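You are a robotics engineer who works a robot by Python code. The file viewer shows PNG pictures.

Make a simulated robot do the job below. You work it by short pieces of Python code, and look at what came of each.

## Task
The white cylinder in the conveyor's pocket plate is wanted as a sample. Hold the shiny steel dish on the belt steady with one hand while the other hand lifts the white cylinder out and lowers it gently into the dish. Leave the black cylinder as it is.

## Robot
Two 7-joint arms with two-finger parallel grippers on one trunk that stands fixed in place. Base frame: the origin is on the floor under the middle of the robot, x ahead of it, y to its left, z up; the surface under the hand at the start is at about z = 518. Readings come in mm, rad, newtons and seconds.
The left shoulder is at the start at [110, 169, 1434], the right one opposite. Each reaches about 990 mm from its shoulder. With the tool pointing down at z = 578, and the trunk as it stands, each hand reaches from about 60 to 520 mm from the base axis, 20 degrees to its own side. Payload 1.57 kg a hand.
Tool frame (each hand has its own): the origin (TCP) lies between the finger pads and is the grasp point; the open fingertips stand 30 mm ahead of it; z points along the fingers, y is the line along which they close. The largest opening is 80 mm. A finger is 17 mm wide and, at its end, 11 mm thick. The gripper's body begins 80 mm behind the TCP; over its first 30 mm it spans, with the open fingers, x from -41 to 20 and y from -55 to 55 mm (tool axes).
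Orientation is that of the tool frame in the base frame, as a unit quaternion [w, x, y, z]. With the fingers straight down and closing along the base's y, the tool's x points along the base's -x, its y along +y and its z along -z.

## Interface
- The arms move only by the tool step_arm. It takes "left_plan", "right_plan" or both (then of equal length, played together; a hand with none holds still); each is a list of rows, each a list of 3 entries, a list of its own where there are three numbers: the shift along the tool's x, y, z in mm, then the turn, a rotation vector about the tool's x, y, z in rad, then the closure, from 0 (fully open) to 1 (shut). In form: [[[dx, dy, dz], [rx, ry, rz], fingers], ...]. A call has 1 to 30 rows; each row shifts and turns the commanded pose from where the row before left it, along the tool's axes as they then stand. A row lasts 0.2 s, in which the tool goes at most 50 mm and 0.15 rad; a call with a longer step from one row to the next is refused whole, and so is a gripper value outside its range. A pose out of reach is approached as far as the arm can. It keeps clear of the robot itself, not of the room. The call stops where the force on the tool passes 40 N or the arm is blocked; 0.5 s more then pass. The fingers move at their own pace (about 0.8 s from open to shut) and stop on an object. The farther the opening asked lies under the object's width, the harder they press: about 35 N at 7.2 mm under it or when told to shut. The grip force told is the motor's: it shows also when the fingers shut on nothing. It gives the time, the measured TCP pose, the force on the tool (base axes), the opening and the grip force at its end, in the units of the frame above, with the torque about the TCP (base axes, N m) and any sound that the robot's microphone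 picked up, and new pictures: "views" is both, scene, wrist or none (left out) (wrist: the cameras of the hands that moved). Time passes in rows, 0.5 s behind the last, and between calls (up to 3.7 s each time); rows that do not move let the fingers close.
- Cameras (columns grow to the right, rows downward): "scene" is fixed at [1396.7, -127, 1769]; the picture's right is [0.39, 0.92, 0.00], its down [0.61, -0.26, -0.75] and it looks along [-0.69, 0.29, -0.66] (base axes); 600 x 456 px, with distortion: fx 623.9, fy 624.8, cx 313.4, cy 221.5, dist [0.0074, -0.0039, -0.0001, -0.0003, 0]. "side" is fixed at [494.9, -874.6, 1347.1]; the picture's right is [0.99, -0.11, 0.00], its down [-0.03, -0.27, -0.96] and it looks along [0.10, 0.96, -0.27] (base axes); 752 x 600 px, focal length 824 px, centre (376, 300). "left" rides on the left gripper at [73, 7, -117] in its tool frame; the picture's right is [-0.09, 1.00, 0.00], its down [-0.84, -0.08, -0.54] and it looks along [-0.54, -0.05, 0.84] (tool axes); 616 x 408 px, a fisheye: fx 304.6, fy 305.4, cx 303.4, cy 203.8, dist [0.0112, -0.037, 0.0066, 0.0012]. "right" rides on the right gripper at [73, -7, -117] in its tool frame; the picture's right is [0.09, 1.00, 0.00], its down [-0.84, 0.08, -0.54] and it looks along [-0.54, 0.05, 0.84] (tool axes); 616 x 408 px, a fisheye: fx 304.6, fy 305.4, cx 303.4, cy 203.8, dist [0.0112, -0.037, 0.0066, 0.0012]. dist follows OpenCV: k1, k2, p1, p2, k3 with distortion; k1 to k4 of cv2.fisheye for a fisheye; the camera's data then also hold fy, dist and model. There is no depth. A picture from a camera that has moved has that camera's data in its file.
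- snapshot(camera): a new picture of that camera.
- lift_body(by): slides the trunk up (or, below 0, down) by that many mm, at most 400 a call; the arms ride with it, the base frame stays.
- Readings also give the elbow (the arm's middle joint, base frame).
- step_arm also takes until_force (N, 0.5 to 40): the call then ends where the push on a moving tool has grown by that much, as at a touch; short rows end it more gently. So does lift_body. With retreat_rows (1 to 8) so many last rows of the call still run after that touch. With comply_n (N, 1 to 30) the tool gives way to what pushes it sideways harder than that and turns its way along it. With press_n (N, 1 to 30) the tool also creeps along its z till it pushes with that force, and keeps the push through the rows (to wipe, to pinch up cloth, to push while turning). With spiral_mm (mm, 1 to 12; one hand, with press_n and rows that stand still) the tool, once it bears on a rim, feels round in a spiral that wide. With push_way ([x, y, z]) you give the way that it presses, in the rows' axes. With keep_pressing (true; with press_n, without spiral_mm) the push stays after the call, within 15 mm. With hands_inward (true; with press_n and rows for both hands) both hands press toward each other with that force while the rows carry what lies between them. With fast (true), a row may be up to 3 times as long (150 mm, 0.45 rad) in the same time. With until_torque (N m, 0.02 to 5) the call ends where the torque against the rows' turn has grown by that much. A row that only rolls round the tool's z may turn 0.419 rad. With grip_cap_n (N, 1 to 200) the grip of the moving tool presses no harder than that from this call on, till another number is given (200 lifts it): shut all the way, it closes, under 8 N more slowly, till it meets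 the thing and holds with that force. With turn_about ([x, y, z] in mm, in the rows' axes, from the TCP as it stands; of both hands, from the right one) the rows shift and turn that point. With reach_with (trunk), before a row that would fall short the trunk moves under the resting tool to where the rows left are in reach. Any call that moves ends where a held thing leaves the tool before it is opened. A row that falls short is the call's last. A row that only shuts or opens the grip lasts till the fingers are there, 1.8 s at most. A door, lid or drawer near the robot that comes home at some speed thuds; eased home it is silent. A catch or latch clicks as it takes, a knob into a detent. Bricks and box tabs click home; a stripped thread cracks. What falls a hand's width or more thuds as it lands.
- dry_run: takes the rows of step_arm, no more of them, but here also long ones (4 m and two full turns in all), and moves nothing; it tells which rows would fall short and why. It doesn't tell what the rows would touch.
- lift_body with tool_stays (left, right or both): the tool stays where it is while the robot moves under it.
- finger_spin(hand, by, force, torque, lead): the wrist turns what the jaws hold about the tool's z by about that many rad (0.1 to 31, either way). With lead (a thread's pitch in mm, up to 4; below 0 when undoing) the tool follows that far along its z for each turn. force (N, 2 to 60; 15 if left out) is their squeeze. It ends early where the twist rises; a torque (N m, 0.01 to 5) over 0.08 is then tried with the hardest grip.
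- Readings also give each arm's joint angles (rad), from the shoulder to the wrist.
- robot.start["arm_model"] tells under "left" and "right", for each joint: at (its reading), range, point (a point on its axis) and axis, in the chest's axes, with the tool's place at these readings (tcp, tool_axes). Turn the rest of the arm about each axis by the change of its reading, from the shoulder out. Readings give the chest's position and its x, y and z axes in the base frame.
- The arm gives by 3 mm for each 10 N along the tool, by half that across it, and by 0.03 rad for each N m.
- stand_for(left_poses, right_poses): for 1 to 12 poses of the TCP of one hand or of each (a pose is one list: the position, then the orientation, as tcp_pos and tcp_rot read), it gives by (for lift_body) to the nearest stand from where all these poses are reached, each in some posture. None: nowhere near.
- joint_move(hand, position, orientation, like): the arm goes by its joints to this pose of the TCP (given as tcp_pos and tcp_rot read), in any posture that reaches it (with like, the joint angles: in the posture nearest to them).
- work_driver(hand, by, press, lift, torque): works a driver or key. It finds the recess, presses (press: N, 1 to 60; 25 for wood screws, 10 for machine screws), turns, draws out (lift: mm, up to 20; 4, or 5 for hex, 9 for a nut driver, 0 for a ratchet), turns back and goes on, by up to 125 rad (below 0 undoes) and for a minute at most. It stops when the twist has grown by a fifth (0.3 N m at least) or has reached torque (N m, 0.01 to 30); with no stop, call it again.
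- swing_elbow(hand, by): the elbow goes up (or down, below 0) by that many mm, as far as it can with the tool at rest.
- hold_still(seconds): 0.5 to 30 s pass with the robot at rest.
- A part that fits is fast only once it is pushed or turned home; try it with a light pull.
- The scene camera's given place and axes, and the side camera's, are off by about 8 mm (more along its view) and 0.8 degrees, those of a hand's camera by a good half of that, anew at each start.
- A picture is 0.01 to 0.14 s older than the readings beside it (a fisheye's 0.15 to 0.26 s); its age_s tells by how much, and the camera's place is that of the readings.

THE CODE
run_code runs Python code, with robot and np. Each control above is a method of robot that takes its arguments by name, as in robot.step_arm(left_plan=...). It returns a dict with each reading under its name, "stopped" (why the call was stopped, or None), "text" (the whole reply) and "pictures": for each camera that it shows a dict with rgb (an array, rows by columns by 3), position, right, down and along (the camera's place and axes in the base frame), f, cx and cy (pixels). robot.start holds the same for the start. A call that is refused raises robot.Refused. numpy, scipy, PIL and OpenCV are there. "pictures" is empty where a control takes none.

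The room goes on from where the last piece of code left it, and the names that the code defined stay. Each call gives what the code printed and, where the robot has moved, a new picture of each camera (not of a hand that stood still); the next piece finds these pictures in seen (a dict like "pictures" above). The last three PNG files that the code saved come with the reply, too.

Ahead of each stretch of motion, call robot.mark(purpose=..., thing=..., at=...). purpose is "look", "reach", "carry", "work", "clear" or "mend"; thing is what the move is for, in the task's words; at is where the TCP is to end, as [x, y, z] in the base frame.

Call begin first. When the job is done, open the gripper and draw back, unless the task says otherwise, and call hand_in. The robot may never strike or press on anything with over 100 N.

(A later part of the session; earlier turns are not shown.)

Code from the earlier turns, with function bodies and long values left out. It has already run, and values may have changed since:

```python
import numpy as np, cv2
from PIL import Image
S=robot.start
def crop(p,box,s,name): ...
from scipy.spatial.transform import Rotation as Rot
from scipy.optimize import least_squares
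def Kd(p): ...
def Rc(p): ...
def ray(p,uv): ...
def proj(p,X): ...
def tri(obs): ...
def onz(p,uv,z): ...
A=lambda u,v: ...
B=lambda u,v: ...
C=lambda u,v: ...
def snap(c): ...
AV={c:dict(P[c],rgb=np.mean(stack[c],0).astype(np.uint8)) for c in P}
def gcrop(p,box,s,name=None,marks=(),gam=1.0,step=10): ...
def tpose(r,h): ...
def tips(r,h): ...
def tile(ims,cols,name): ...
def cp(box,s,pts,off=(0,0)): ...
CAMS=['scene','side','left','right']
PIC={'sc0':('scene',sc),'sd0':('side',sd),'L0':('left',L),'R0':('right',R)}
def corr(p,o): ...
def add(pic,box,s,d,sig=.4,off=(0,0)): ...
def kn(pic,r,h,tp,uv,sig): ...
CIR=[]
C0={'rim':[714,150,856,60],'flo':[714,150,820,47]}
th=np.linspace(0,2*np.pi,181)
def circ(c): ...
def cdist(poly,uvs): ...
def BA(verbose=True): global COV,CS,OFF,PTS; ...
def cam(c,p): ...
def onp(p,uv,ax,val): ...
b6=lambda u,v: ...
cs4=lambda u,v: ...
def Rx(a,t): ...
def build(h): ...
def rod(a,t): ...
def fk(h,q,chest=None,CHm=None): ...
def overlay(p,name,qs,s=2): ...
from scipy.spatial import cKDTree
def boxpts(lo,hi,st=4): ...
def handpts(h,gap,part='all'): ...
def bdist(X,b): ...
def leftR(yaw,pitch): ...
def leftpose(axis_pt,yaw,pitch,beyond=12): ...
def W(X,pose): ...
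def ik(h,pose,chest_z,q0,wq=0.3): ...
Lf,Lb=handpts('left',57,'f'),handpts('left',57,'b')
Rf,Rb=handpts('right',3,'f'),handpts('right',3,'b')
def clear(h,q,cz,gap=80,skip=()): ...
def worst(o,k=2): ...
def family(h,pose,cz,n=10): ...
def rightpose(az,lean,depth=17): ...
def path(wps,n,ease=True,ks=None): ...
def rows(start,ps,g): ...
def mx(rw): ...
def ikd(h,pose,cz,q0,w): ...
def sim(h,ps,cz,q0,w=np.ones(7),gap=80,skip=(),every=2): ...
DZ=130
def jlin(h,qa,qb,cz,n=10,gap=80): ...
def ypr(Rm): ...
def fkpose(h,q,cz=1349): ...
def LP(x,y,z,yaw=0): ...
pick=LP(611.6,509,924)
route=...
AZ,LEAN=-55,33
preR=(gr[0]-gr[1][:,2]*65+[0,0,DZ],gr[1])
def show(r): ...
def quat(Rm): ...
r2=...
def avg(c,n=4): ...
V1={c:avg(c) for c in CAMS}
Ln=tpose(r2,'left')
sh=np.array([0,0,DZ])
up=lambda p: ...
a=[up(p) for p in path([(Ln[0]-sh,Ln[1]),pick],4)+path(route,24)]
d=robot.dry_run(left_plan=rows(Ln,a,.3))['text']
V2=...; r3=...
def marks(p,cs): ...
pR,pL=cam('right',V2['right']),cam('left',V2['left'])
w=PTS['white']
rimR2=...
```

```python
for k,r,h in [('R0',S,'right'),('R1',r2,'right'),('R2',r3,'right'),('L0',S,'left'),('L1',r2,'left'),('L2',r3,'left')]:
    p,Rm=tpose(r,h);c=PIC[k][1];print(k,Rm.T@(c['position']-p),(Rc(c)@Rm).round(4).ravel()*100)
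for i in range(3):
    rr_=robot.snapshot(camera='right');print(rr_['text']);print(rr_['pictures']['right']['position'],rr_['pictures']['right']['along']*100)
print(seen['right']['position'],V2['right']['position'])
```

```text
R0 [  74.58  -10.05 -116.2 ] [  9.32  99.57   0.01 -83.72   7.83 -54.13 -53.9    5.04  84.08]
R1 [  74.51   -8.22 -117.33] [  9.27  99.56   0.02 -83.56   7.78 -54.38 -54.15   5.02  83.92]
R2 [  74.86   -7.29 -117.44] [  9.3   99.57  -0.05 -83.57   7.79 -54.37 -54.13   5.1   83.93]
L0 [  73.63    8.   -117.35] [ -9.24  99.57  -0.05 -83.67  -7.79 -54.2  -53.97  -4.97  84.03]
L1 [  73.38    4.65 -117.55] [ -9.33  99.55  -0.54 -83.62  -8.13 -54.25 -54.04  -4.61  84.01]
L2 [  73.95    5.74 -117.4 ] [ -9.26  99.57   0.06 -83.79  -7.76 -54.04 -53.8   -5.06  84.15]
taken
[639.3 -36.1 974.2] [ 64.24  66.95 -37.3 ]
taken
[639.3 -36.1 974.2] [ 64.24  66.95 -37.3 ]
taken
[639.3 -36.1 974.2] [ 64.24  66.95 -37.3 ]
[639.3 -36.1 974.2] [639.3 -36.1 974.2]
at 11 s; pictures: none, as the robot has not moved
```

```python
MOUNT={}
for h,ks in (('right',[('R0',S),('R1',r2),('R2',r3)]),('left',[('L0',S),('L1',r2),('L2',r3)])):
    ts=[];Rs=[]
    for k,r in ks:
        p,Rm=tpose(r,h);c=PIC[k][1];ts.append(Rm.T@(c['position']-p));Rs.append(Rm.T@Rc(c).T)
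    MOUNT[h]=(np.mean(ts,0),Rot.from_matrix(Rs).mean().as_matrix())
def ctool(h,c):
    Rm=Rot.from_matrix(Rc(c).T@MOUNT[h][1].T).as_matrix();return c['position']-Rm@MOUNT[h][0],Rm
KN=[]
def kn(pic,src,tp,uv,sig):
    p,Rm=ctool(*PIC[src]);KN.append((pic,p+Rm@np.array(tp,float),uv,sig))
for tp,uv in zip([(8.5,-40,30),(-8.5,-40,30),(8.5,40,30),(-8.5,40,30)],[(232.8,160.3),(238.5,187),(376.5,147.3),(375.5,174)]): kn('L0','L0',tp,uv,.8 if tp[0]>0 else 1.5)
for tp,uv in zip([(8.5,-40,30),(-8.5,-40,30),(8.5,40,30),(-8.5,40,30)],[(229.6,154.2),(230.5,181),(380,167.2),(373.8,193.5)]): kn('R0','R0',tp,uv,.8 if tp[0]>0 else 1.5)
for tp,uv in zip([(8.5,-14,30),(8.5,14,30)],[(278.2,157.5),(333.3,162.4)]): kn('R2','R2',tp,uv,.6)
for tp,uv in zip([(8.5,-36,30),(8.5,36,30),(-8.5,-36,30),(-8.5,36,30)],[(240.3,160.2),(369.6,148.4),(245,185),(369.6,175)]): kn('L2','L2',tp,uv,.6 if tp[0]>0 else 1.5)
kn('sd0','R0',(0,-51,30),(502,382),1.5);kn('sd0','R0',(0,40,30),(479,350.8),1.5)
kn('sd0','L0',(0,-51,30),(408,236),1.5);kn('sd0','L0',(8.5,40,30),(391,222),1.5)
kn('sc0','L0',(-8.5,-45.5,30),(278.2,191.3),1.5);kn('sc0','L0',(-8.5,45.5,30),(331.2,178.2),1.5)
kn('sc0','R0',(-8.5,-45.5,30),(119,299.3),1.5);kn('sc0','R0',(-8.5,45.5,30),(179.5,282.5),1.5)
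CIR.append(('L2','rim',cp((10,85),10,[(187,490),(215,440),(300,400),(420,380),(600,385),(720,410),(830,462),(890,510),(905,550),(870,595),(760,630),(330,622),(230,565)]),1.))
BA()
# wall slope from outlines
def conefit(sil,c):
    def f(x):
        out=[]
        for pic,uvs in sil:
            p=cam(*PIC[pic])
            for uv in uvs:
                o,d=ray(p,uv);zz=np.linspace(810,875,261);X=o+np.outer((zz-o[2])/d[2],d)
                out.append((np.hypot(X[:,0]-c[0],X[:,1]-c[1])-(x[0]-(c[2]-zz)*np.tan(x[1]))).min())
        return np.array(out)
    s=least_squares(f,[62,.3]);return s.x[0],np.degrees(s.x[1]),s.fun.round(1)
sil=[('R2',cp((285,35),8,[(1010,197),(1060,235),(1110,272),(1160,308),(127,620),(126,700),(126,780)])),('L2',cp((10,85),10,[(315,218),(268,310),(220,400)])),('sd0',cp((395,405),10,[(112,380),(135,470),(158,545),(950,415),(928,480),(905,550)]))]
print(conefit(sil,CS['rim']));[print(conefit([s_],CS['rim'])) for s_ in sil]
for h,k in (('right','R2'),('left','L2')): print(h,ctool(*PIC[k])[0],tpose(r3,h)[0])
gcrop(V2['right'],(285,35,465,190),8,'a.png',marks(cam('right',V2['right']),[CS['rim'],CS['flo']]),gam=.4)
```

```text
kn L0 [ 647.  130. 1146.] [1.2 0.4]
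kn R2 [737.  60. 890.] [1.3 0.2]
sd0 rim rms 0.36 0.07
sc0 rim rms 0.25 0.07
L0 rim rms 0.22 -0.06
R0 rim rms 0.95 0.16
L0 flo rms 0.5 -0.2
R0 flo rms 0.46 -0.05
sc0 flo rms 0.49 0.24
sd0 flo rms 0.66 0.03
R2 rim rms 0.37 -0.02
R1 rim rms 0.56 0.05
L2 wtop rms 0.37 -0.04
sc0 wtop rms 0.25 0.17
L0 wtop rms 0.23 0.16
L2 rim rms 0.52 -0.29
scene [ -1.2   0.1   3.   -4.2   5.4 -10.5]
side [ 1.  -4.7  3.  -3.  13.5 -9.9]
left [-1.   3.3 -6.9  2.4  0.1  5.5]
right [ 0.6 -1.7  0.7 -5.6  1.5  1.3]
black [711.2 611.3 934.3] [0.9 0.6 0.4]
c13 [449.1 769.6 899.2] [1.3 1.7 0.7]
c41 [866.3 449.7 899. ] [1.  0.7 0.5]
c43 [866.6 768.7 899. ] [1.4 1.2 0.6]
h1 [1121.   734.2  698.9] [2.9 4.7 2.7]
h2 [1116.3  821.7  704. ] [6.3 9.2 6.7]
h3 [1214.3  732.9  698.9] [3.1 4.6 2.7]
h4 [1214.4  827.8  699.1] [3.6 5.8 3.1]
led [904.5 202.6 883.9] [0.8 0.9 1. ]
p11 [511.3 511.9 899.2] [1.  1.3 0.6]
p12 [511.2 611.9 899.2] [1.  1.2 0.6]
p13 [510.8 711.9 899.2] [1.2 1.5 0.6]
p22 [611.2 611.2 898.8] [0.9 0.6 0.5]
p23 [611.3 711.4 899.2] [1.1 1.3 0.6]
p31 [711.3 511.5 899. ] [0.8 0.9 0.6]
p33 [710.7 711.6 899. ] [1.1 1.2 0.6]
p41 [810.8 511.6 899.1] [0.8 0.6 0.5]
p42 [810.8 611.1 899. ] [0.9 1.  0.6]
p43 [810.8 712.  899. ] [1.1 1.2 0.6]
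s1 [ 619.3  198.5 1101. ] [0.5 0.5 0.9]
s2 [ 640.5  198.2 1101.6] [0.5 0.5 1.1]
t1 [1038.1  905.7  700.1] [2.9 5.5 3.4]
white [611.5 511.7 934.1] [0.8 0.4 0.4]
rim [721.2 152.1 860.2  62.3] [0.4 0.5 0.4 0.2]
flo [721.2 152.1 823.3  50. ] [0.5 0.6 1.4 0.9]
wtop [611.8 511.8 934.3  25. ] [0.9 0.5 0.4 0.3]
(np.float64(61.85970283612555), np.float64(17.083475946357318), array([ 0.6,  0.2,  0. , -0. ,  0.5,  0.4,  0.1, -1.7, -1.7, -0.9, -0.6,  0.1,  0.1,  0.3,  0.9,  1.7]))
(np.float64(61.50249910985797), np.float64(15.596863220434157), array([ 0.1, -0.1, -0.1,  0. , -0.1,  0.1,  0.1]))
(np.float64(61.07528047369618), np.float64(18.402563406299393), array([ 0.1, -0.2,  0.1]))
(np.float64(61.60886066683582), np.float64(15.565745124404605), array([-0.7, -0.4, -0.7,  0.2,  0.6,  1. ]))
right [727.46  58.09 922.37] [728.4  57.4 921.6]
left [560.7  508.66 999.73] [ 560.9  509.3 1000.2]
at 11 s; pictures: a.png
```

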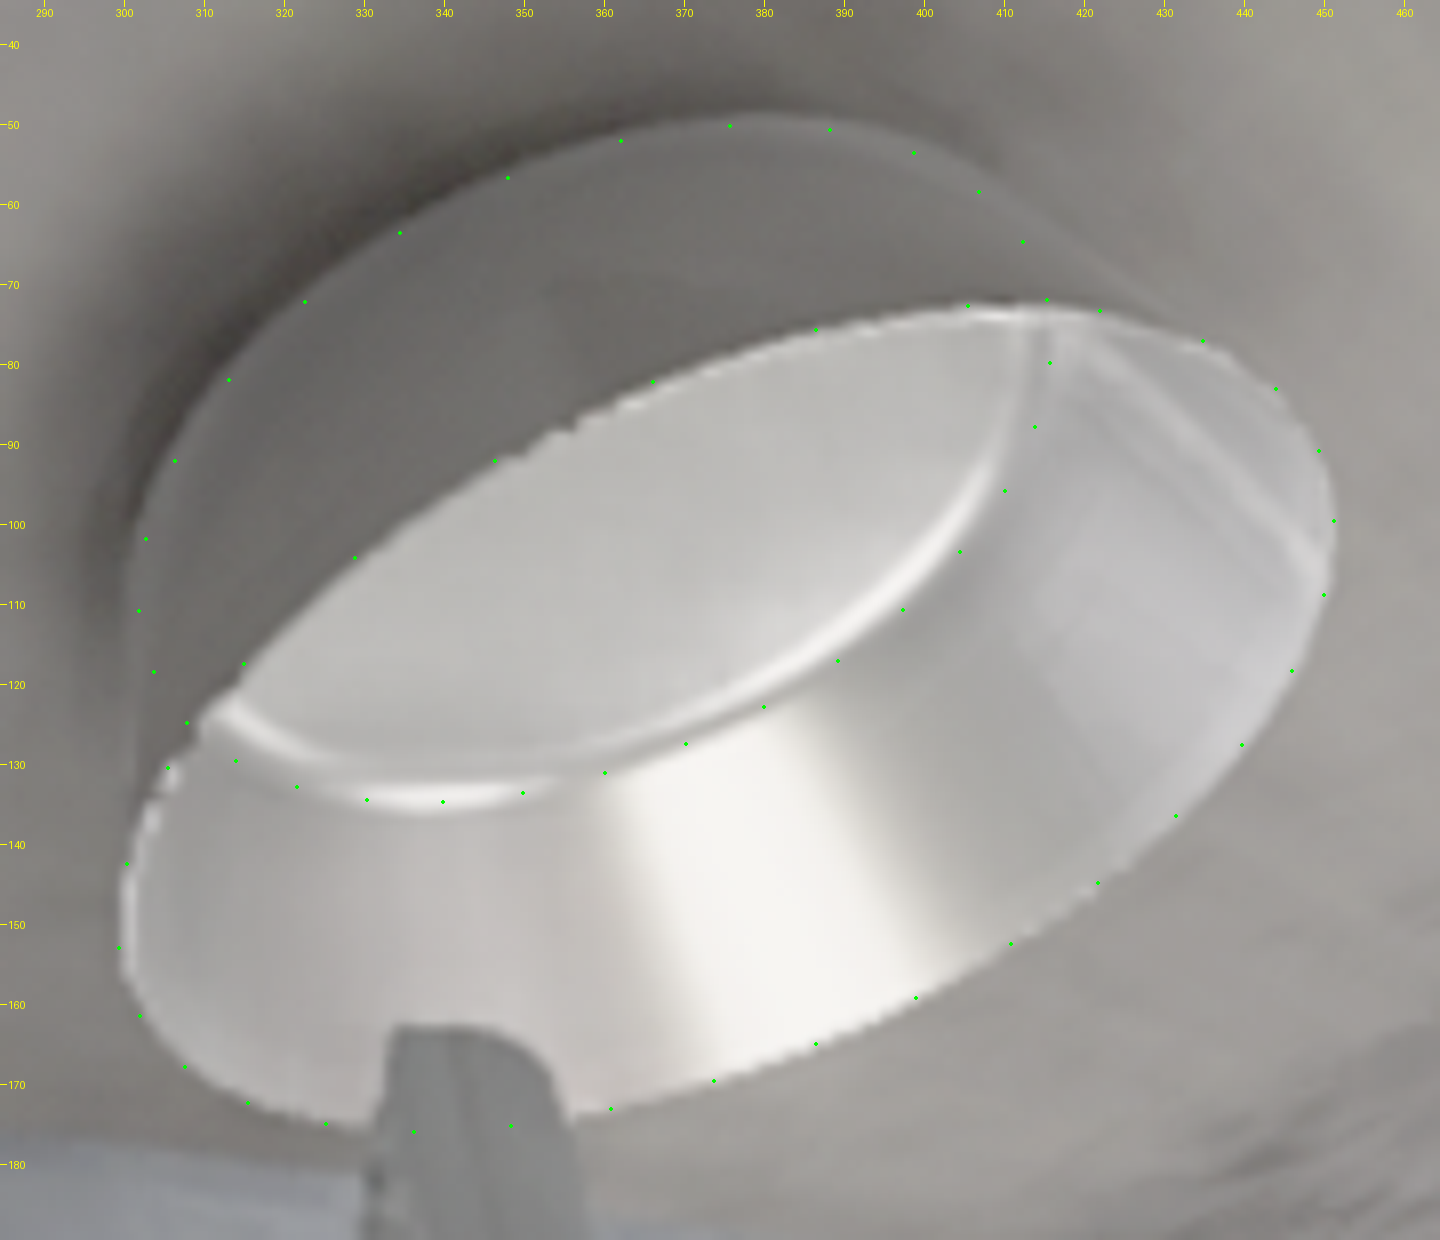

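```python
DC=CS['rim'][:3].copy();DR=62.0;SL=np.radians(16.2)
gr=rightpose(AZ,LEAN,17);pick=LP(611.6,511.7,924)
Rn,Ln=ctool('right',V2['right']),ctool('left',V2['left'])
pr=path([Rn,(gr[0]-gr[1][:,2]*32,gr[1]),gr],9);pl=path([Ln,(pick[0]-pick[1][:,2]*14+[0,0,12],pick[1]),pick],9)
rr,rl=rows(Rn,pr,[.65]*5+[.7,.75,.8,.8]),rows(Ln,pl,.1);print(gr[0],pick[0],mx(rr),mx(rl))
# finger clearance to the dish wall along the way
zz=np.linspace(823,860.2,20);WALL=np.vstack([circ([DC[0],DC[1],z,DR-.5-(DC[2]-z)*np.tan(SL)]) for z in zz]);tw=cKDTree(WALL)
print([round(tw.query(W(handpts('right',80*(1-r_[2]),'f'),p))[0].min(),1) for p,r_ in zip(pr,rr)], W(handpts('right',28,'f'),gr)[:,2].min())
d=robot.dry_run(left_plan=rl,right_plan=rr)['text'];print(d)
if d=='every row is in reach':
    robot.mark(purpose='reach',thing='steel dish (right hand) and white cylinder (left hand)',at=[float(v) for v in gr[0]])
    r4=robot.step_arm(left_plan=rl,right_plan=rr,views='both');show(r4)
    V3={c:avg(c) for c in CAMS}
    gcrop(V3['right'],(230,40,530,260),4,'a.png',np.vstack([marks(cam('right',V3['right']),[CS['rim']])]),gam=.55,step=20)
    gcrop(V3['left'],(200,60,420,230),5,'b.png',marks(cam('left',V3['left']),[CS['wtop']]),step=20)
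    print(ctool('right',V3['right'])[0],ctool('left',V3['left'])[0])
```

```text
[749.71  95.09 868.38] [596.83 511.7  935.96] (np.float64(12.6), np.float64(0.014)) (np.float64(13.2), np.float64(0.002))
[np.float64(37.9), np.float64(33.5), np.float64(26.4), np.float64(17.6), np.float64(13.0), np.float64(11.0), np.float64(9.1), np.float64(7.2), np.float64(7.0)] 832.8027592080704
every row is in reach
t: 14.4
left_tcp_pos: [598.6, 512.8, 935.4]
left_tcp_rot: [0.431, 0.002, 0.902, 0.001]
left_wrist_force: [-0.8, 0.7, 0.1]
left_wrist_torque: [-0.01, 0.01, 0.05]
left_finger_gap: 72.0
left_finger_force: 0.1
left_joint angles: [0.517, 0.206, 0.483, 0.396, 1.367, -0.461, -0.415]
left_elbow: [243.3, 439.0, 1008.4]
right_tcp_pos: [749.3, 89.6, 879.2]
right_tcp_rot: [0.237, -0.249, 0.913, 0.219]
right_wrist_force: [-7.3, -9.7, 24.1]
right_wrist_torque: [0.42, 0.06, 0.18]
right_finger_gap: 16.4
right_finger_force: 1.5
right_joint angles: [0.375, 0.454, -0.393, 0.052, 0.262, -0.368, -0.23]
right_elbow: [495.0, -122.9, 1093.4]
left joints allow a turn about the tool's z of: [2.443, -3.491]
right joints allow a turn about the tool's z of: [3.84, -2.618]
trunk travel left (down, up): [-618.0, 272.0]
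chest position: [-0.7, -0.6, 1218.4]
chest axes: [[1.0, 0.0, 0.0009], [0.0, 1.0, 0.0005], [-0.0009, -0.0005, 1.0]]
[749.52  89.1  879.94] [598.36 512.28 935.87]
at 14 s; pictures: scene, right, left, side, a.png, b.png
```

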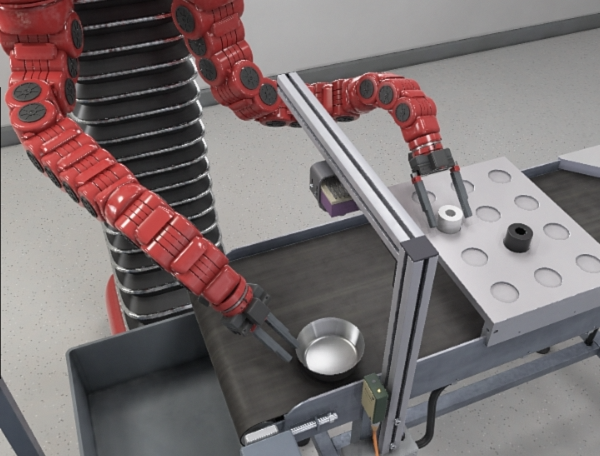

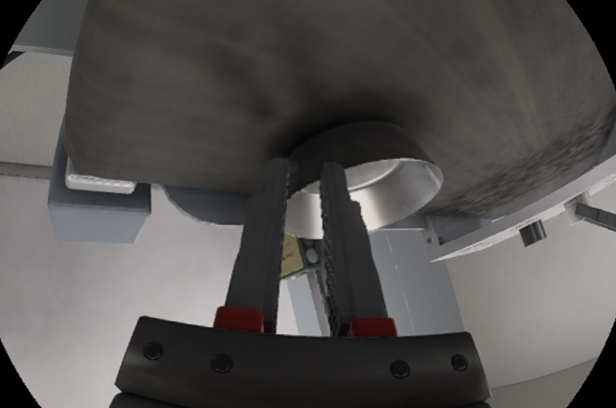

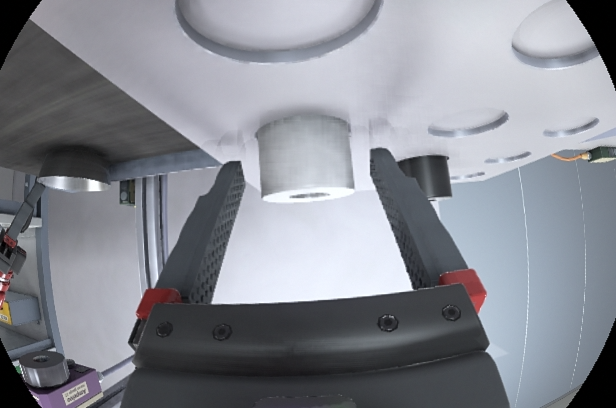

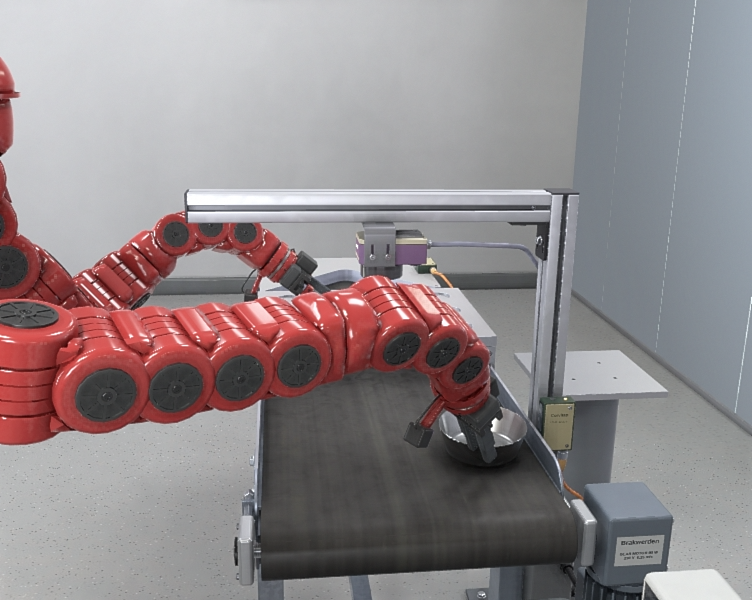

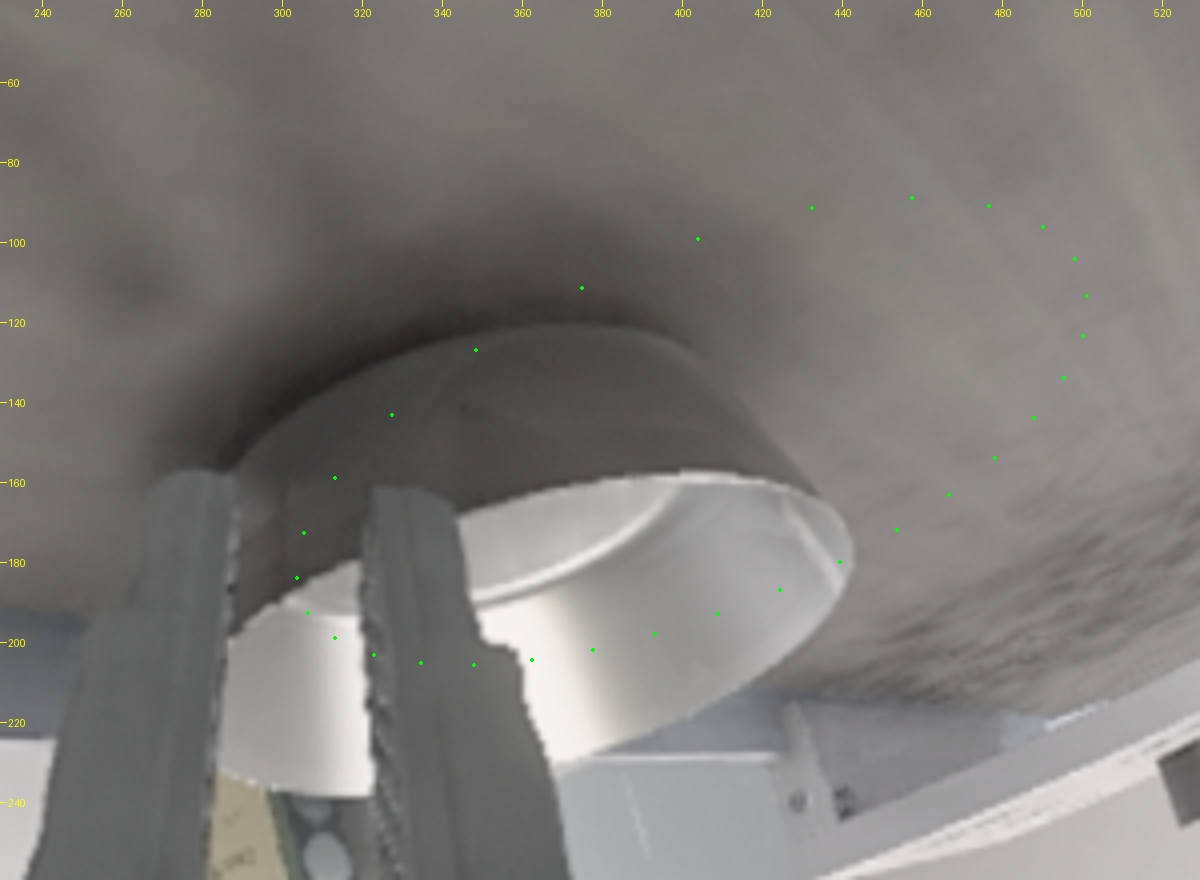

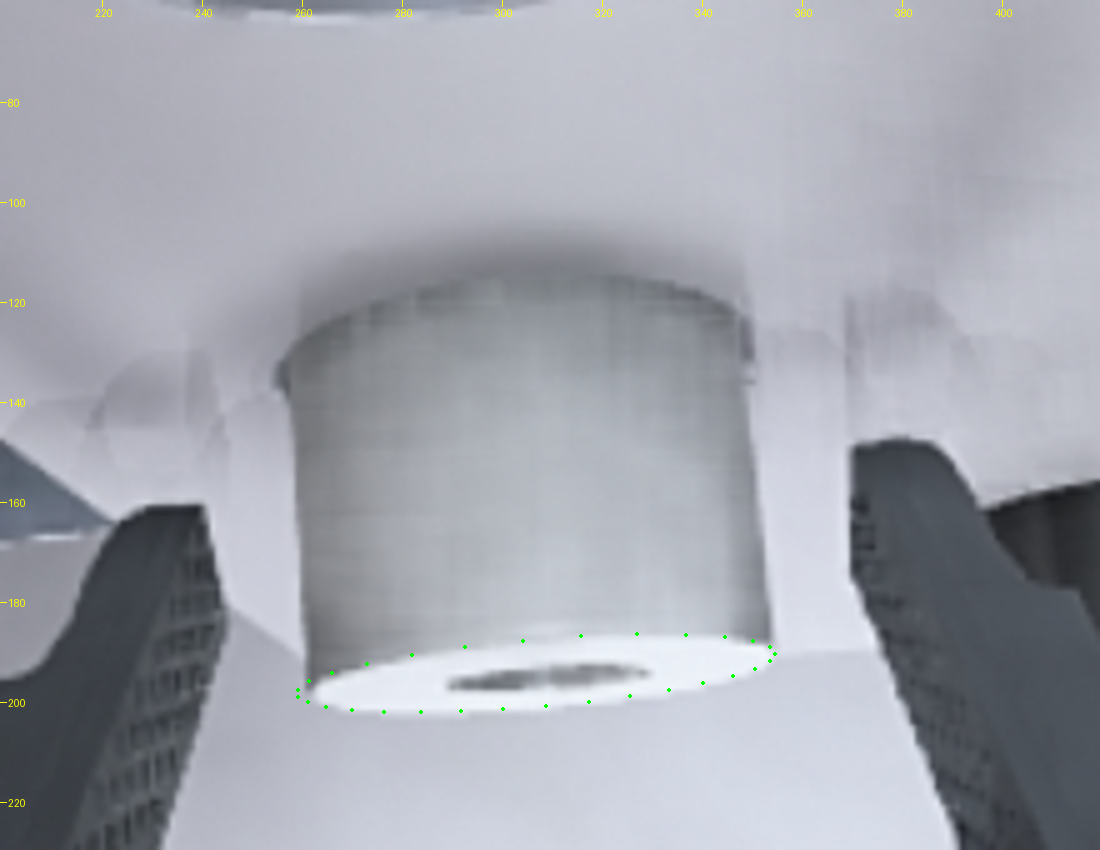

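```python
Rn=ctool('right',V3['right']);g=16.4/2
T=np.array([Rn[0]+Rn[1]@np.array([x,s*y,30]) for s in(-1,1) for y in (g,g+11) for x in(-8.5,8.5)]);print(T)
gcrop(V3['scene'],(240,290,380,395),9,'a.png',proj(cam('scene',V3['scene']),T),gam=.55)
gcrop(V3['side'],(420,385,550,485),10,'b.png',proj(cam('side',V3['side']),T),gam=.55)
gcrop(V3['left'],(0,130,130,230),10,'c.png',proj(cam('left',V3['left']),T),gam=.55)
```

```text
[[770.3  101.21 858.47]
 [757.31  95.24 849.26]
 [776.44  92.63 855.37]
 [763.45  86.66 846.16]
 [761.14 114.01 863.09]
 [748.15 108.04 853.89]
 [755.   122.59 866.19]
 [742.01 116.62 856.99]]
at 14 s; pictures: a.png, b.png, c.png
```

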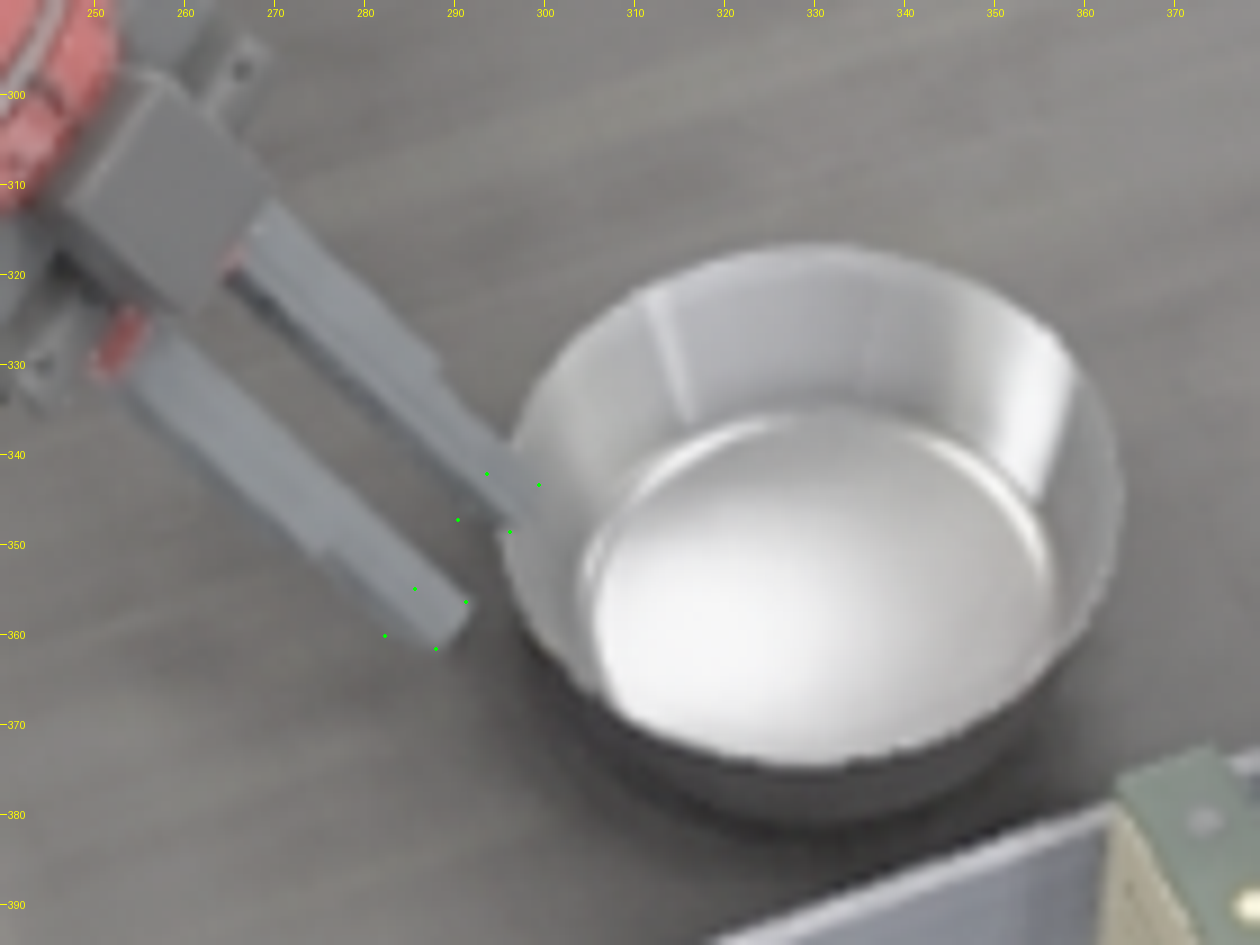

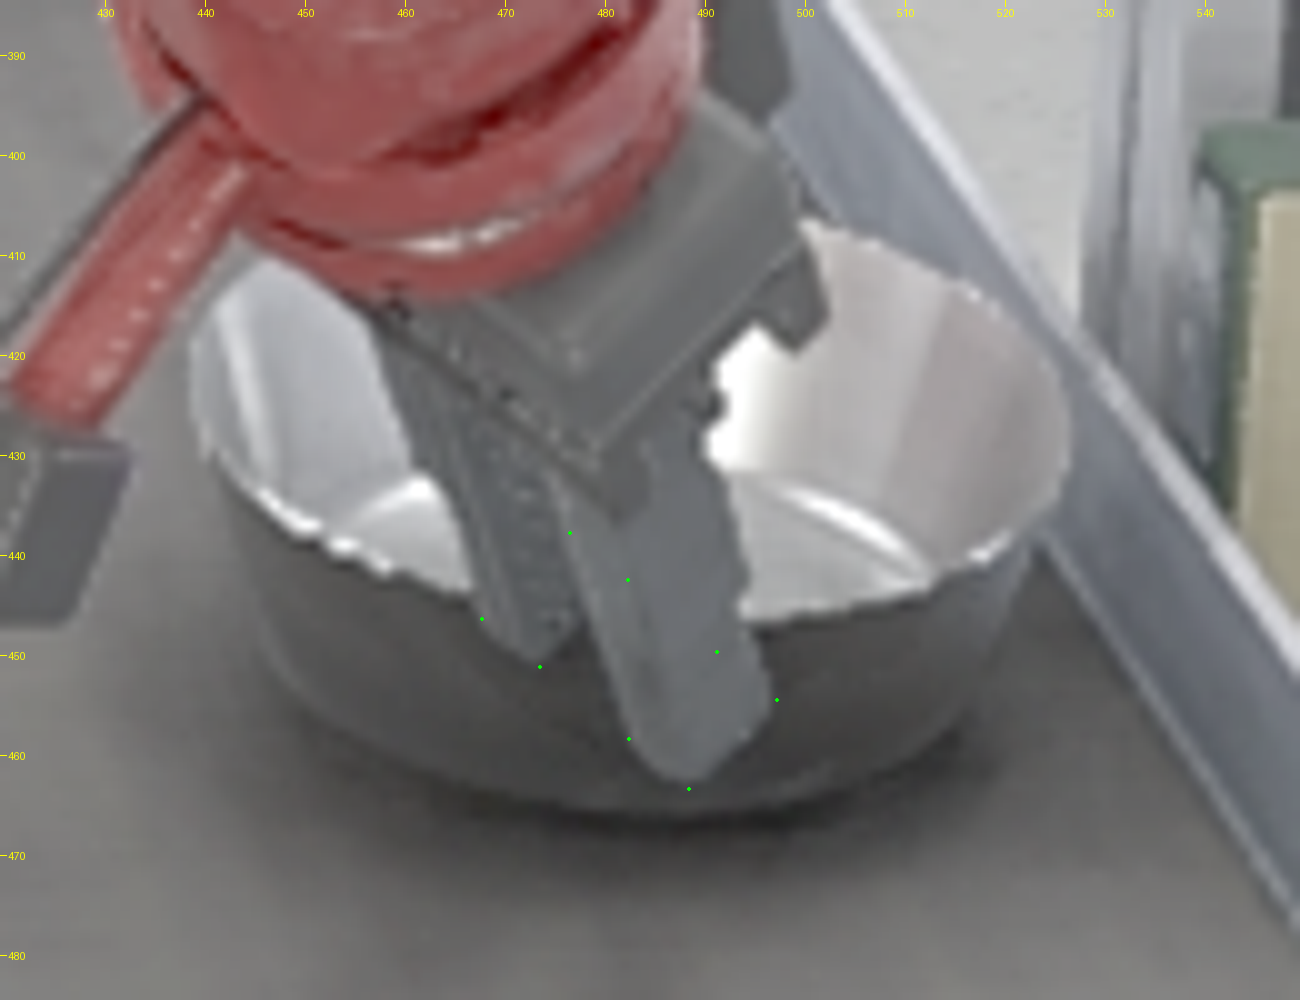

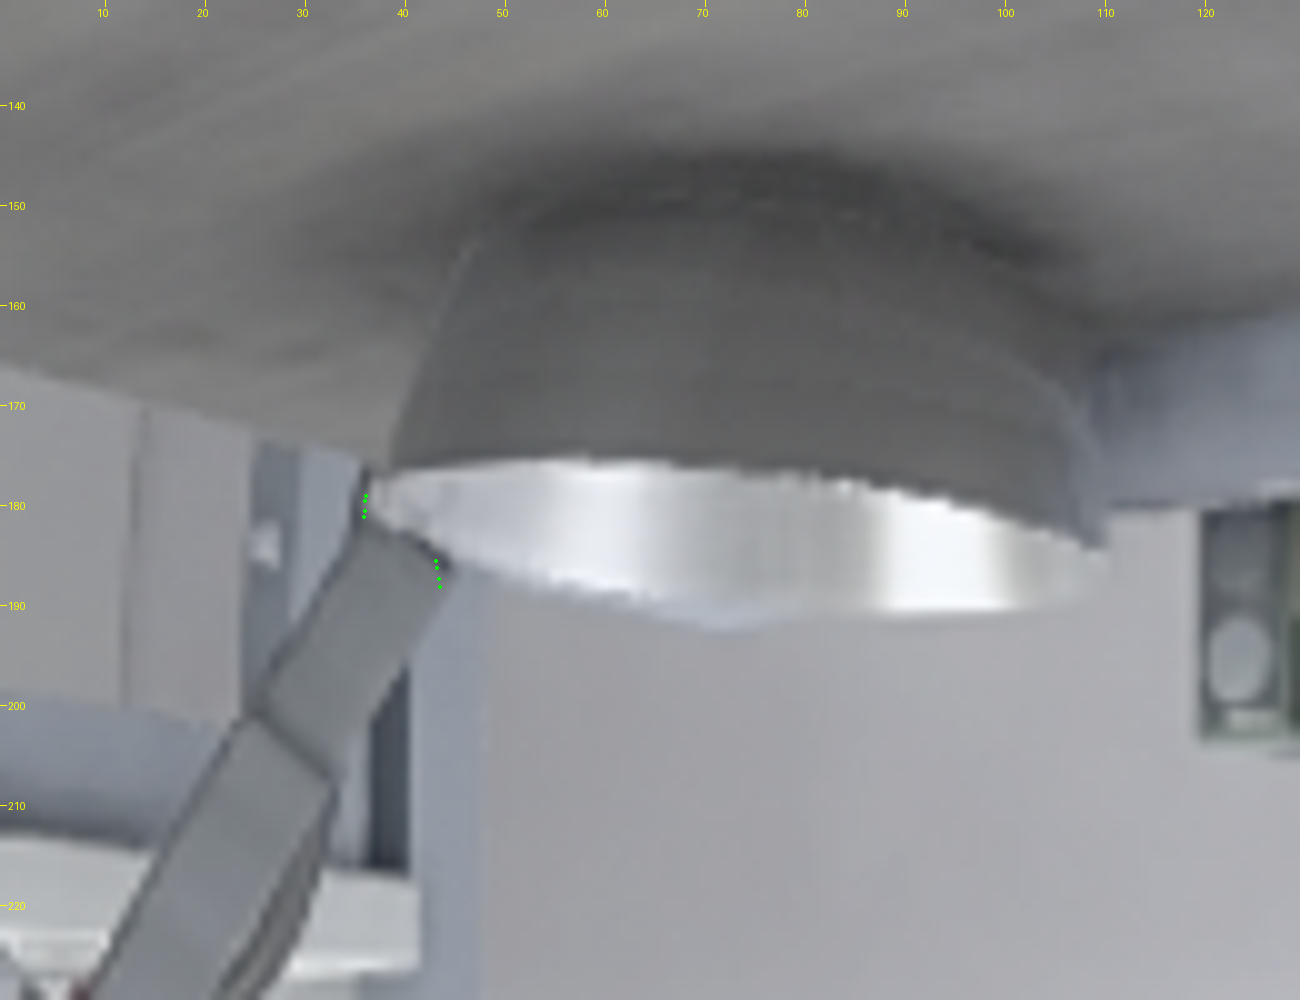

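```python
def circ3(c,r=62.3):
    Rm=Rot.from_rotvec([c[3],c[4],0]).as_matrix();return np.array(c[:3])+np.stack([r*np.cos(th),r*np.sin(th),0*th],1)@Rm.T
def fitdish(obs,x0):
    def f(x): return np.concatenate([cdist(proj(p,circ3(x)),uvs) for p,uvs in obs])
    s=least_squares(f,x0,x_scale=[1,1,1,.01,.01],loss='soft_l1');print('dish',s.x[:3],'tilt deg',np.degrees(s.x[3:]),'rms',s.fun.std().round(2));return s.x
o=[(cam('scene',V3['scene']),cp((240,290),9,[(502,540),(540,385),(650,285),(815,243),(960,275),(1070,365),(1125,500),(1090,620),(980,720),(810,766),(680,745),(590,688),(530,620)])),
(cam('side',V3['side']),cp((420,385),10,[(190,370),(205,305),(210,455),(290,530),(400,578),(760,620),(880,598),(990,560),(1060,480),(1068,410),(1040,345),(970,288),(880,243)])),
(cam('right',V3['right']),cp((230,40),4,[(232,637),(300,587),(460,515),(570,483),(690,471),(790,485),(843,520),(854,555),(825,620),(740,690),(640,742),(565,772),(360,797),(280,790),(220,770)])),
(cam('left',V3['left']),cp((0,130),10,[(400,470),(560,458),(720,468),(900,487),(1030,525),(1105,560),(1060,602),(900,615),(560,592)]))]
D1=fitdish(o,[770,175,860,0,0]);print('shift',D1[:3]-DC,np.linalg.norm(D1[:2]-DC[:2]))
print('plate check',proj(cam('scene',V3['scene']),PTS['black']),np.abs(V3['scene']['rgb'][215:260,495:540].astype(float)-AV['scene']['rgb'][215:260,495:540]).mean())
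i1=gcrop(AV['side'],(250,370,560,590),3,None,gam=.45,step=50);i2=gcrop(V3['side'],(250,370,560,590),3,None,gam=.45,step=50);tile([i1,i2],2,'a.png')
```

```text
dish [775.66 172.68 863.34] tilt deg [ 4.52 -1.11] rms 0.58
shift [54.46 20.62  3.15] 58.23398889889334
plate check [[519.97 230.62]] 1.3270781893004115
at 14 s; pictures: a.png
```

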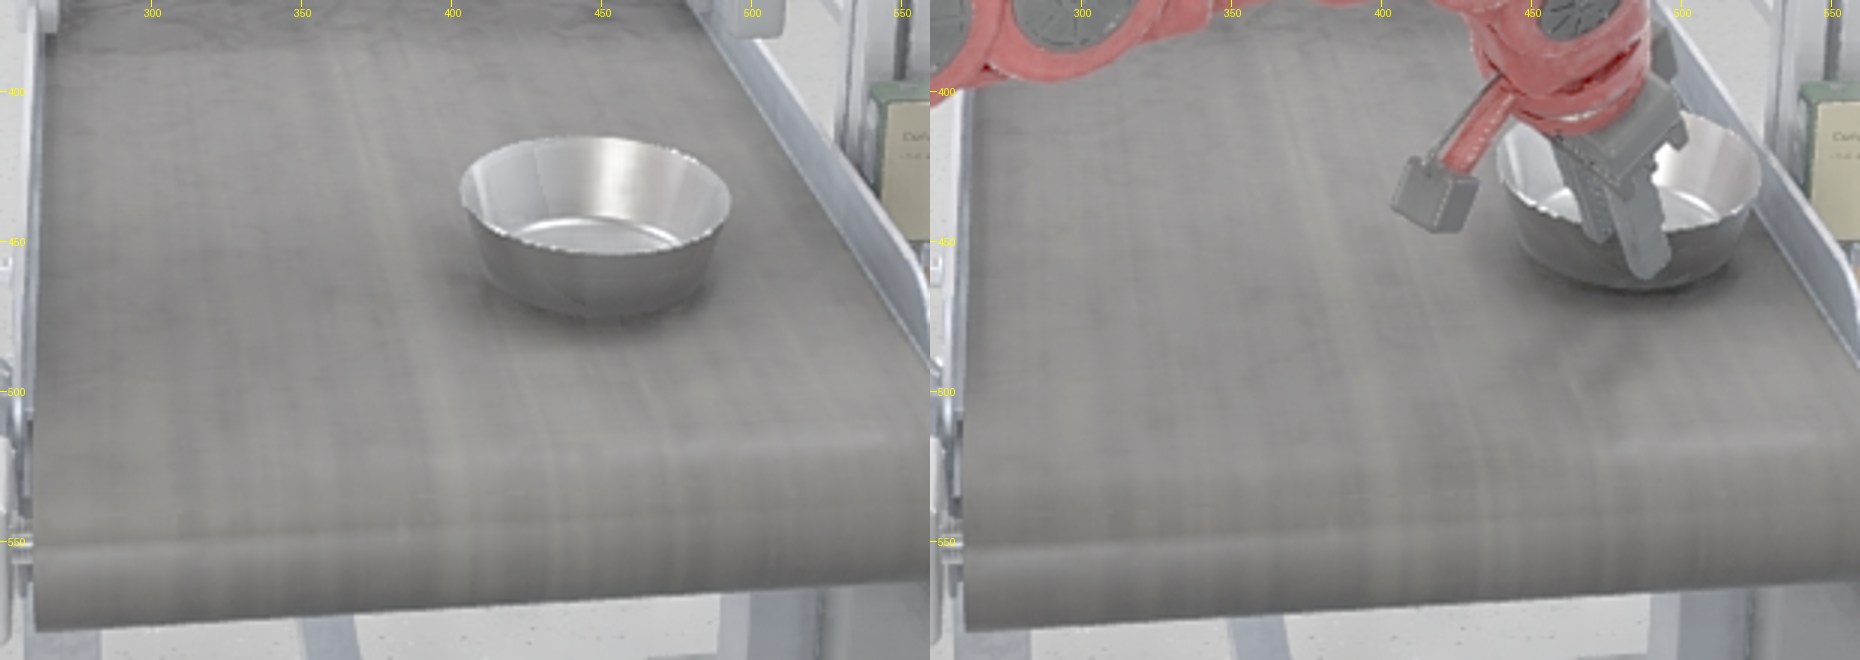

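```python
D0=DC.copy();Dn=np.array([776.4,175.8,860.2]);qR=np.array(r4['right_joint angles'])
def rp(D,az,lean,depth=17):
    global DC
    DC=np.array(D,float);o=rightpose(az,lean,depth);DC=D0.copy();return o
for az,lean in [(-55,33),(-65,33),(-70,33),(-70,25),(-75,30),(-80,25),(-90,25),(-90,15)]:
    g=rp(Dn,az,lean);q,e=ikd('right',g,1218,qR,np.ones(7));far=(g[0]+[15,5,0],g[1]);q2_,e2=ikd('right',far,1218,q,np.ones(7))
    g2=rp(D0,min(az+17,-50),lean);q3_,e3=ikd('right',g2,1218,q,np.ones(7))
    t=cKDTree(W(np.vstack([Rf,Rb]),g2));place=LP(D0[0],D0[1]+2,850,-8)
    print(az,lean,q,round(e,1),round(e2,1),'| back',q3_,round(e3,1),round(t.query(W(Lf,place))[0].min()),round(t.query(W(Lb,place))[0].min()))
qq=np.array(r3['right_joint angles']);sim('right',pr,1218,qq,gap=20,every=2)
```

```text
-55 33 [-0.27  0.5   0.01 -0.01  0.51 -0.32 -0.46] 18.8 30.1 | back [-0.13  0.59 -0.05 -0.16  0.69 -0.27 -0.77] 0.0 16 53
-65 33 [-0.23  0.5  -0.03 -0.01  0.39 -0.32 -0.21] 0.4 11.6 | back [ 0.16  0.46 -0.25  0.06  0.37 -0.39 -0.38] 0.1 16 53
-70 33 [ 0.03  0.5  -0.22 -0.02  0.23 -0.29  0.04] 0.0 3.2 | back [ 0.18  0.42 -0.27  0.11  0.27 -0.42 -0.28] 0.0 14 49
-70 25 [-0.3   0.51  0.01 -0.01  0.32 -0.35 -0.09] 12.0 23.0 | back [-0.25  0.51  0.02 -0.    0.44 -0.41 -0.45] 1.2 14 56
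-75 30 [ 0.02  0.52 -0.23 -0.03  0.19 -0.29  0.17] 0.0 2.9 | back [ 0.25  0.44 -0.33  0.09  0.2  -0.41 -0.15] 0.1 11 45
-80 25 [-0.14  0.52 -0.12 -0.01  0.18 -0.34  0.22] 0.1 8.6 | back [ 0.11  0.43 -0.25  0.12  0.18 -0.46 -0.06] 0.0 8 45
-90 25 [ 0.02  0.56 -0.28 -0.08  0.07 -0.28  0.57] 0.0 0.0 | back [ 0.43  0.51 -0.48 -0.01  0.14 -0.34  0.25] 0.0 5 34
-90 15 [-0.34  0.52  0.01 -0.    0.18 -0.39  0.34] 11.4 22.1 | back [-0.19  0.58 -0.06 -0.1   0.32 -0.37 -0.06] 0.0 5 49
0 [728.  59. 921.] [ 0.61  0.44 -0.52  0.1   0.19 -0.44 -0.16] 0 [ 478. -154. 1104.] [('belt', 66), ('rail2', 104)]
2 [733.  67. 911.] [ 0.58  0.45 -0.51  0.08  0.19 -0.42 -0.16] 0 [ 481. -147. 1105.] [('belt', 56), ('rail2', 96)]
4 [741.  80. 892.] [ 0.48  0.46 -0.46  0.06  0.22 -0.39 -0.18] 0 [ 488. -133. 1101.] [('belt', 37), ('rail2', 82)]
6 [747.  92. 874.] [ 0.37  0.46 -0.39  0.04  0.26 -0.37 -0.21] 0 [ 496. -121. 1095.] [('belt', 20), ('rail2', 74)]
8 [750.  95. 868.] [ 0.33  0.46 -0.37  0.04  0.27 -0.36 -0.22] 0 [ 498. -116. 1092.] [('belt', 14), ('rail2', 72)]
at 14 s; pictures: none, as the robot has not moved
```

```python
AZ,LEAN=-75,38
g2=rp(Dn,AZ,LEAN);pre2=(g2[0]-g2[1][:,2]*44,g2[1]);Ra=ctool('right',V3['right'])
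q,e=ikd('right',g2,1218,qR,np.ones(7));print(g2[0],pre2[0],q,e,ikd('right',(g2[0]+[15,5,0],g2[1]),1218,q,np.ones(7))[1])
t=cKDTree(W(np.vstack([Rf,Rb]),rp(D0,-60,LEAN)));place=LP(D0[0],D0[1]+2,850,-8);print('clear',t.query(W(Lf,place))[0].min(),t.query(W(Lb,place))[0].min())
rel=Ra[0]-gr[0]
p1=[(gr[0]+rel*k+np.array([0,-1,1])*u,gr[1]) for k,u in ((.35,0),(.7,0),(1,1),(1,4),(1,8))]
mid=(p1[-1][0]+[6,-3,11],gr[1])
p2=path([p1[-1],mid,pre2],7)
pr=p1+p2;rr=rows(gr,pr,[.8]*6+[.75,.7,.65,.6,.6,.6]);print(mx(rr))
print([W(handpts('right',80*(1-r_[2]),'f'),p)[:,2].min().round() for p,r_ in zip(pr,rr)])
WALL=np.vstack([circ([Dn[0],Dn[1],z,DR-.5-(DC[2]-z)*np.tan(SL)]) for z in zz]);tw=cKDTree(WALL)
print([round(tw.query(W(handpts('right',80*(1-r_[2]),'f'),p))[0].min(),1) for p,r_ in zip(pr,rr)])
d=robot.dry_run(right_plan=rr+rows(pre2,path([pre2,g2],5),.6))['text'];print(d)
if d=='every row is in reach':
    robot.mark(purpose='mend',thing='steel dish',at=[float(v) for v in pre2[0]])
    r5=robot.step_arm(right_plan=rr,views='both');show(r5)
    V4={c:avg(c) for c in CAMS}
    cc=[*Dn,62.3]
    gcrop(V4['right'],(260,50,500,230),5,'a.png',marks(cam('right',V4['right']),[cc]),gam=.55,step=20)
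    gcrop(V4['scene'],(240,290,380,395),9,'b.png',marks(cam('scene',V4['scene']),[cc]),gam=.55)
    print(ctool('right',V4['right'])[0])
```

```text
[783.11 112.94 866.98] [759.45  96.58 900.28] [ 0.13  0.38 -0.32  0.13 -0.11 -0.35  0.24] 0.02835522161053705 0.010820134331910572
clear 10.202314424761822 36.00753787434925
(np.float64(7.7), np.float64(0.121))
[np.float64(839.0), np.float64(843.0), np.float64(847.0), np.float64(850.0), np.float64(854.0), np.float64(859.0), np.float64(865.0), np.float64(865.0), np.float64(865.0), np.float64(865.0), np.float64(865.0), np.float64(865.0)]
[np.float64(0.6), np.float64(0.7), np.float64(3.2), np.float64(7.2), np.float64(12.6), np.float64(16.4), np.float64(21.1), np.float64(20.4), np.float64(18.4), np.float64(16.5), np.float64(17.3), np.float64(18.1)]
every row is in reach
t: 18.0
left_tcp_pos: [599.1, 512.4, 933.7]
left_tcp_rot: [0.432, 0.002, 0.902, 0.0]
left_wrist_force: [0.6, -0.3, 1.1]
left_wrist_torque: [0.01, 0.0, 0.0]
left_finger_gap: 72.0
left_finger_force: 0.1
left_joint angles: [0.525, 0.208, 0.485, 0.4, 1.374, -0.464, -0.405]
left_elbow: [243.3, 441.3, 1006.1]
right_tcp_pos: [761.0, 97.6, 899.9]
right_tcp_rot: [0.301, -0.08, 0.934, 0.175]
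right_wrist_force: [-0.7, 0.8, -1.0]
right_wrist_torque: [0.0, -0.03, 0.01]
right_finger_gap: 31.9
right_finger_force: 0.1
right_joint angles: [0.557, 0.56, -0.597, -0.054, 0.094, -0.225, 0.454]
right_elbow: [471.7, -105.5, 1138.5]
right joints allow a turn about the tool's z of: [2.793, -3.316]
trunk travel left (down, up): [-618.0, 272.0]
chest position: [4.0, 1.3, 1212.8]
chest axes: [[1.0, 0.0, -0.0028], [0.0, 1.0, -0.0012], [0.0028, 0.0012, 1.0]]
[759.36  98.27 900.46]
at 18 s; pictures: scene, right, side, a.png, b.png
```

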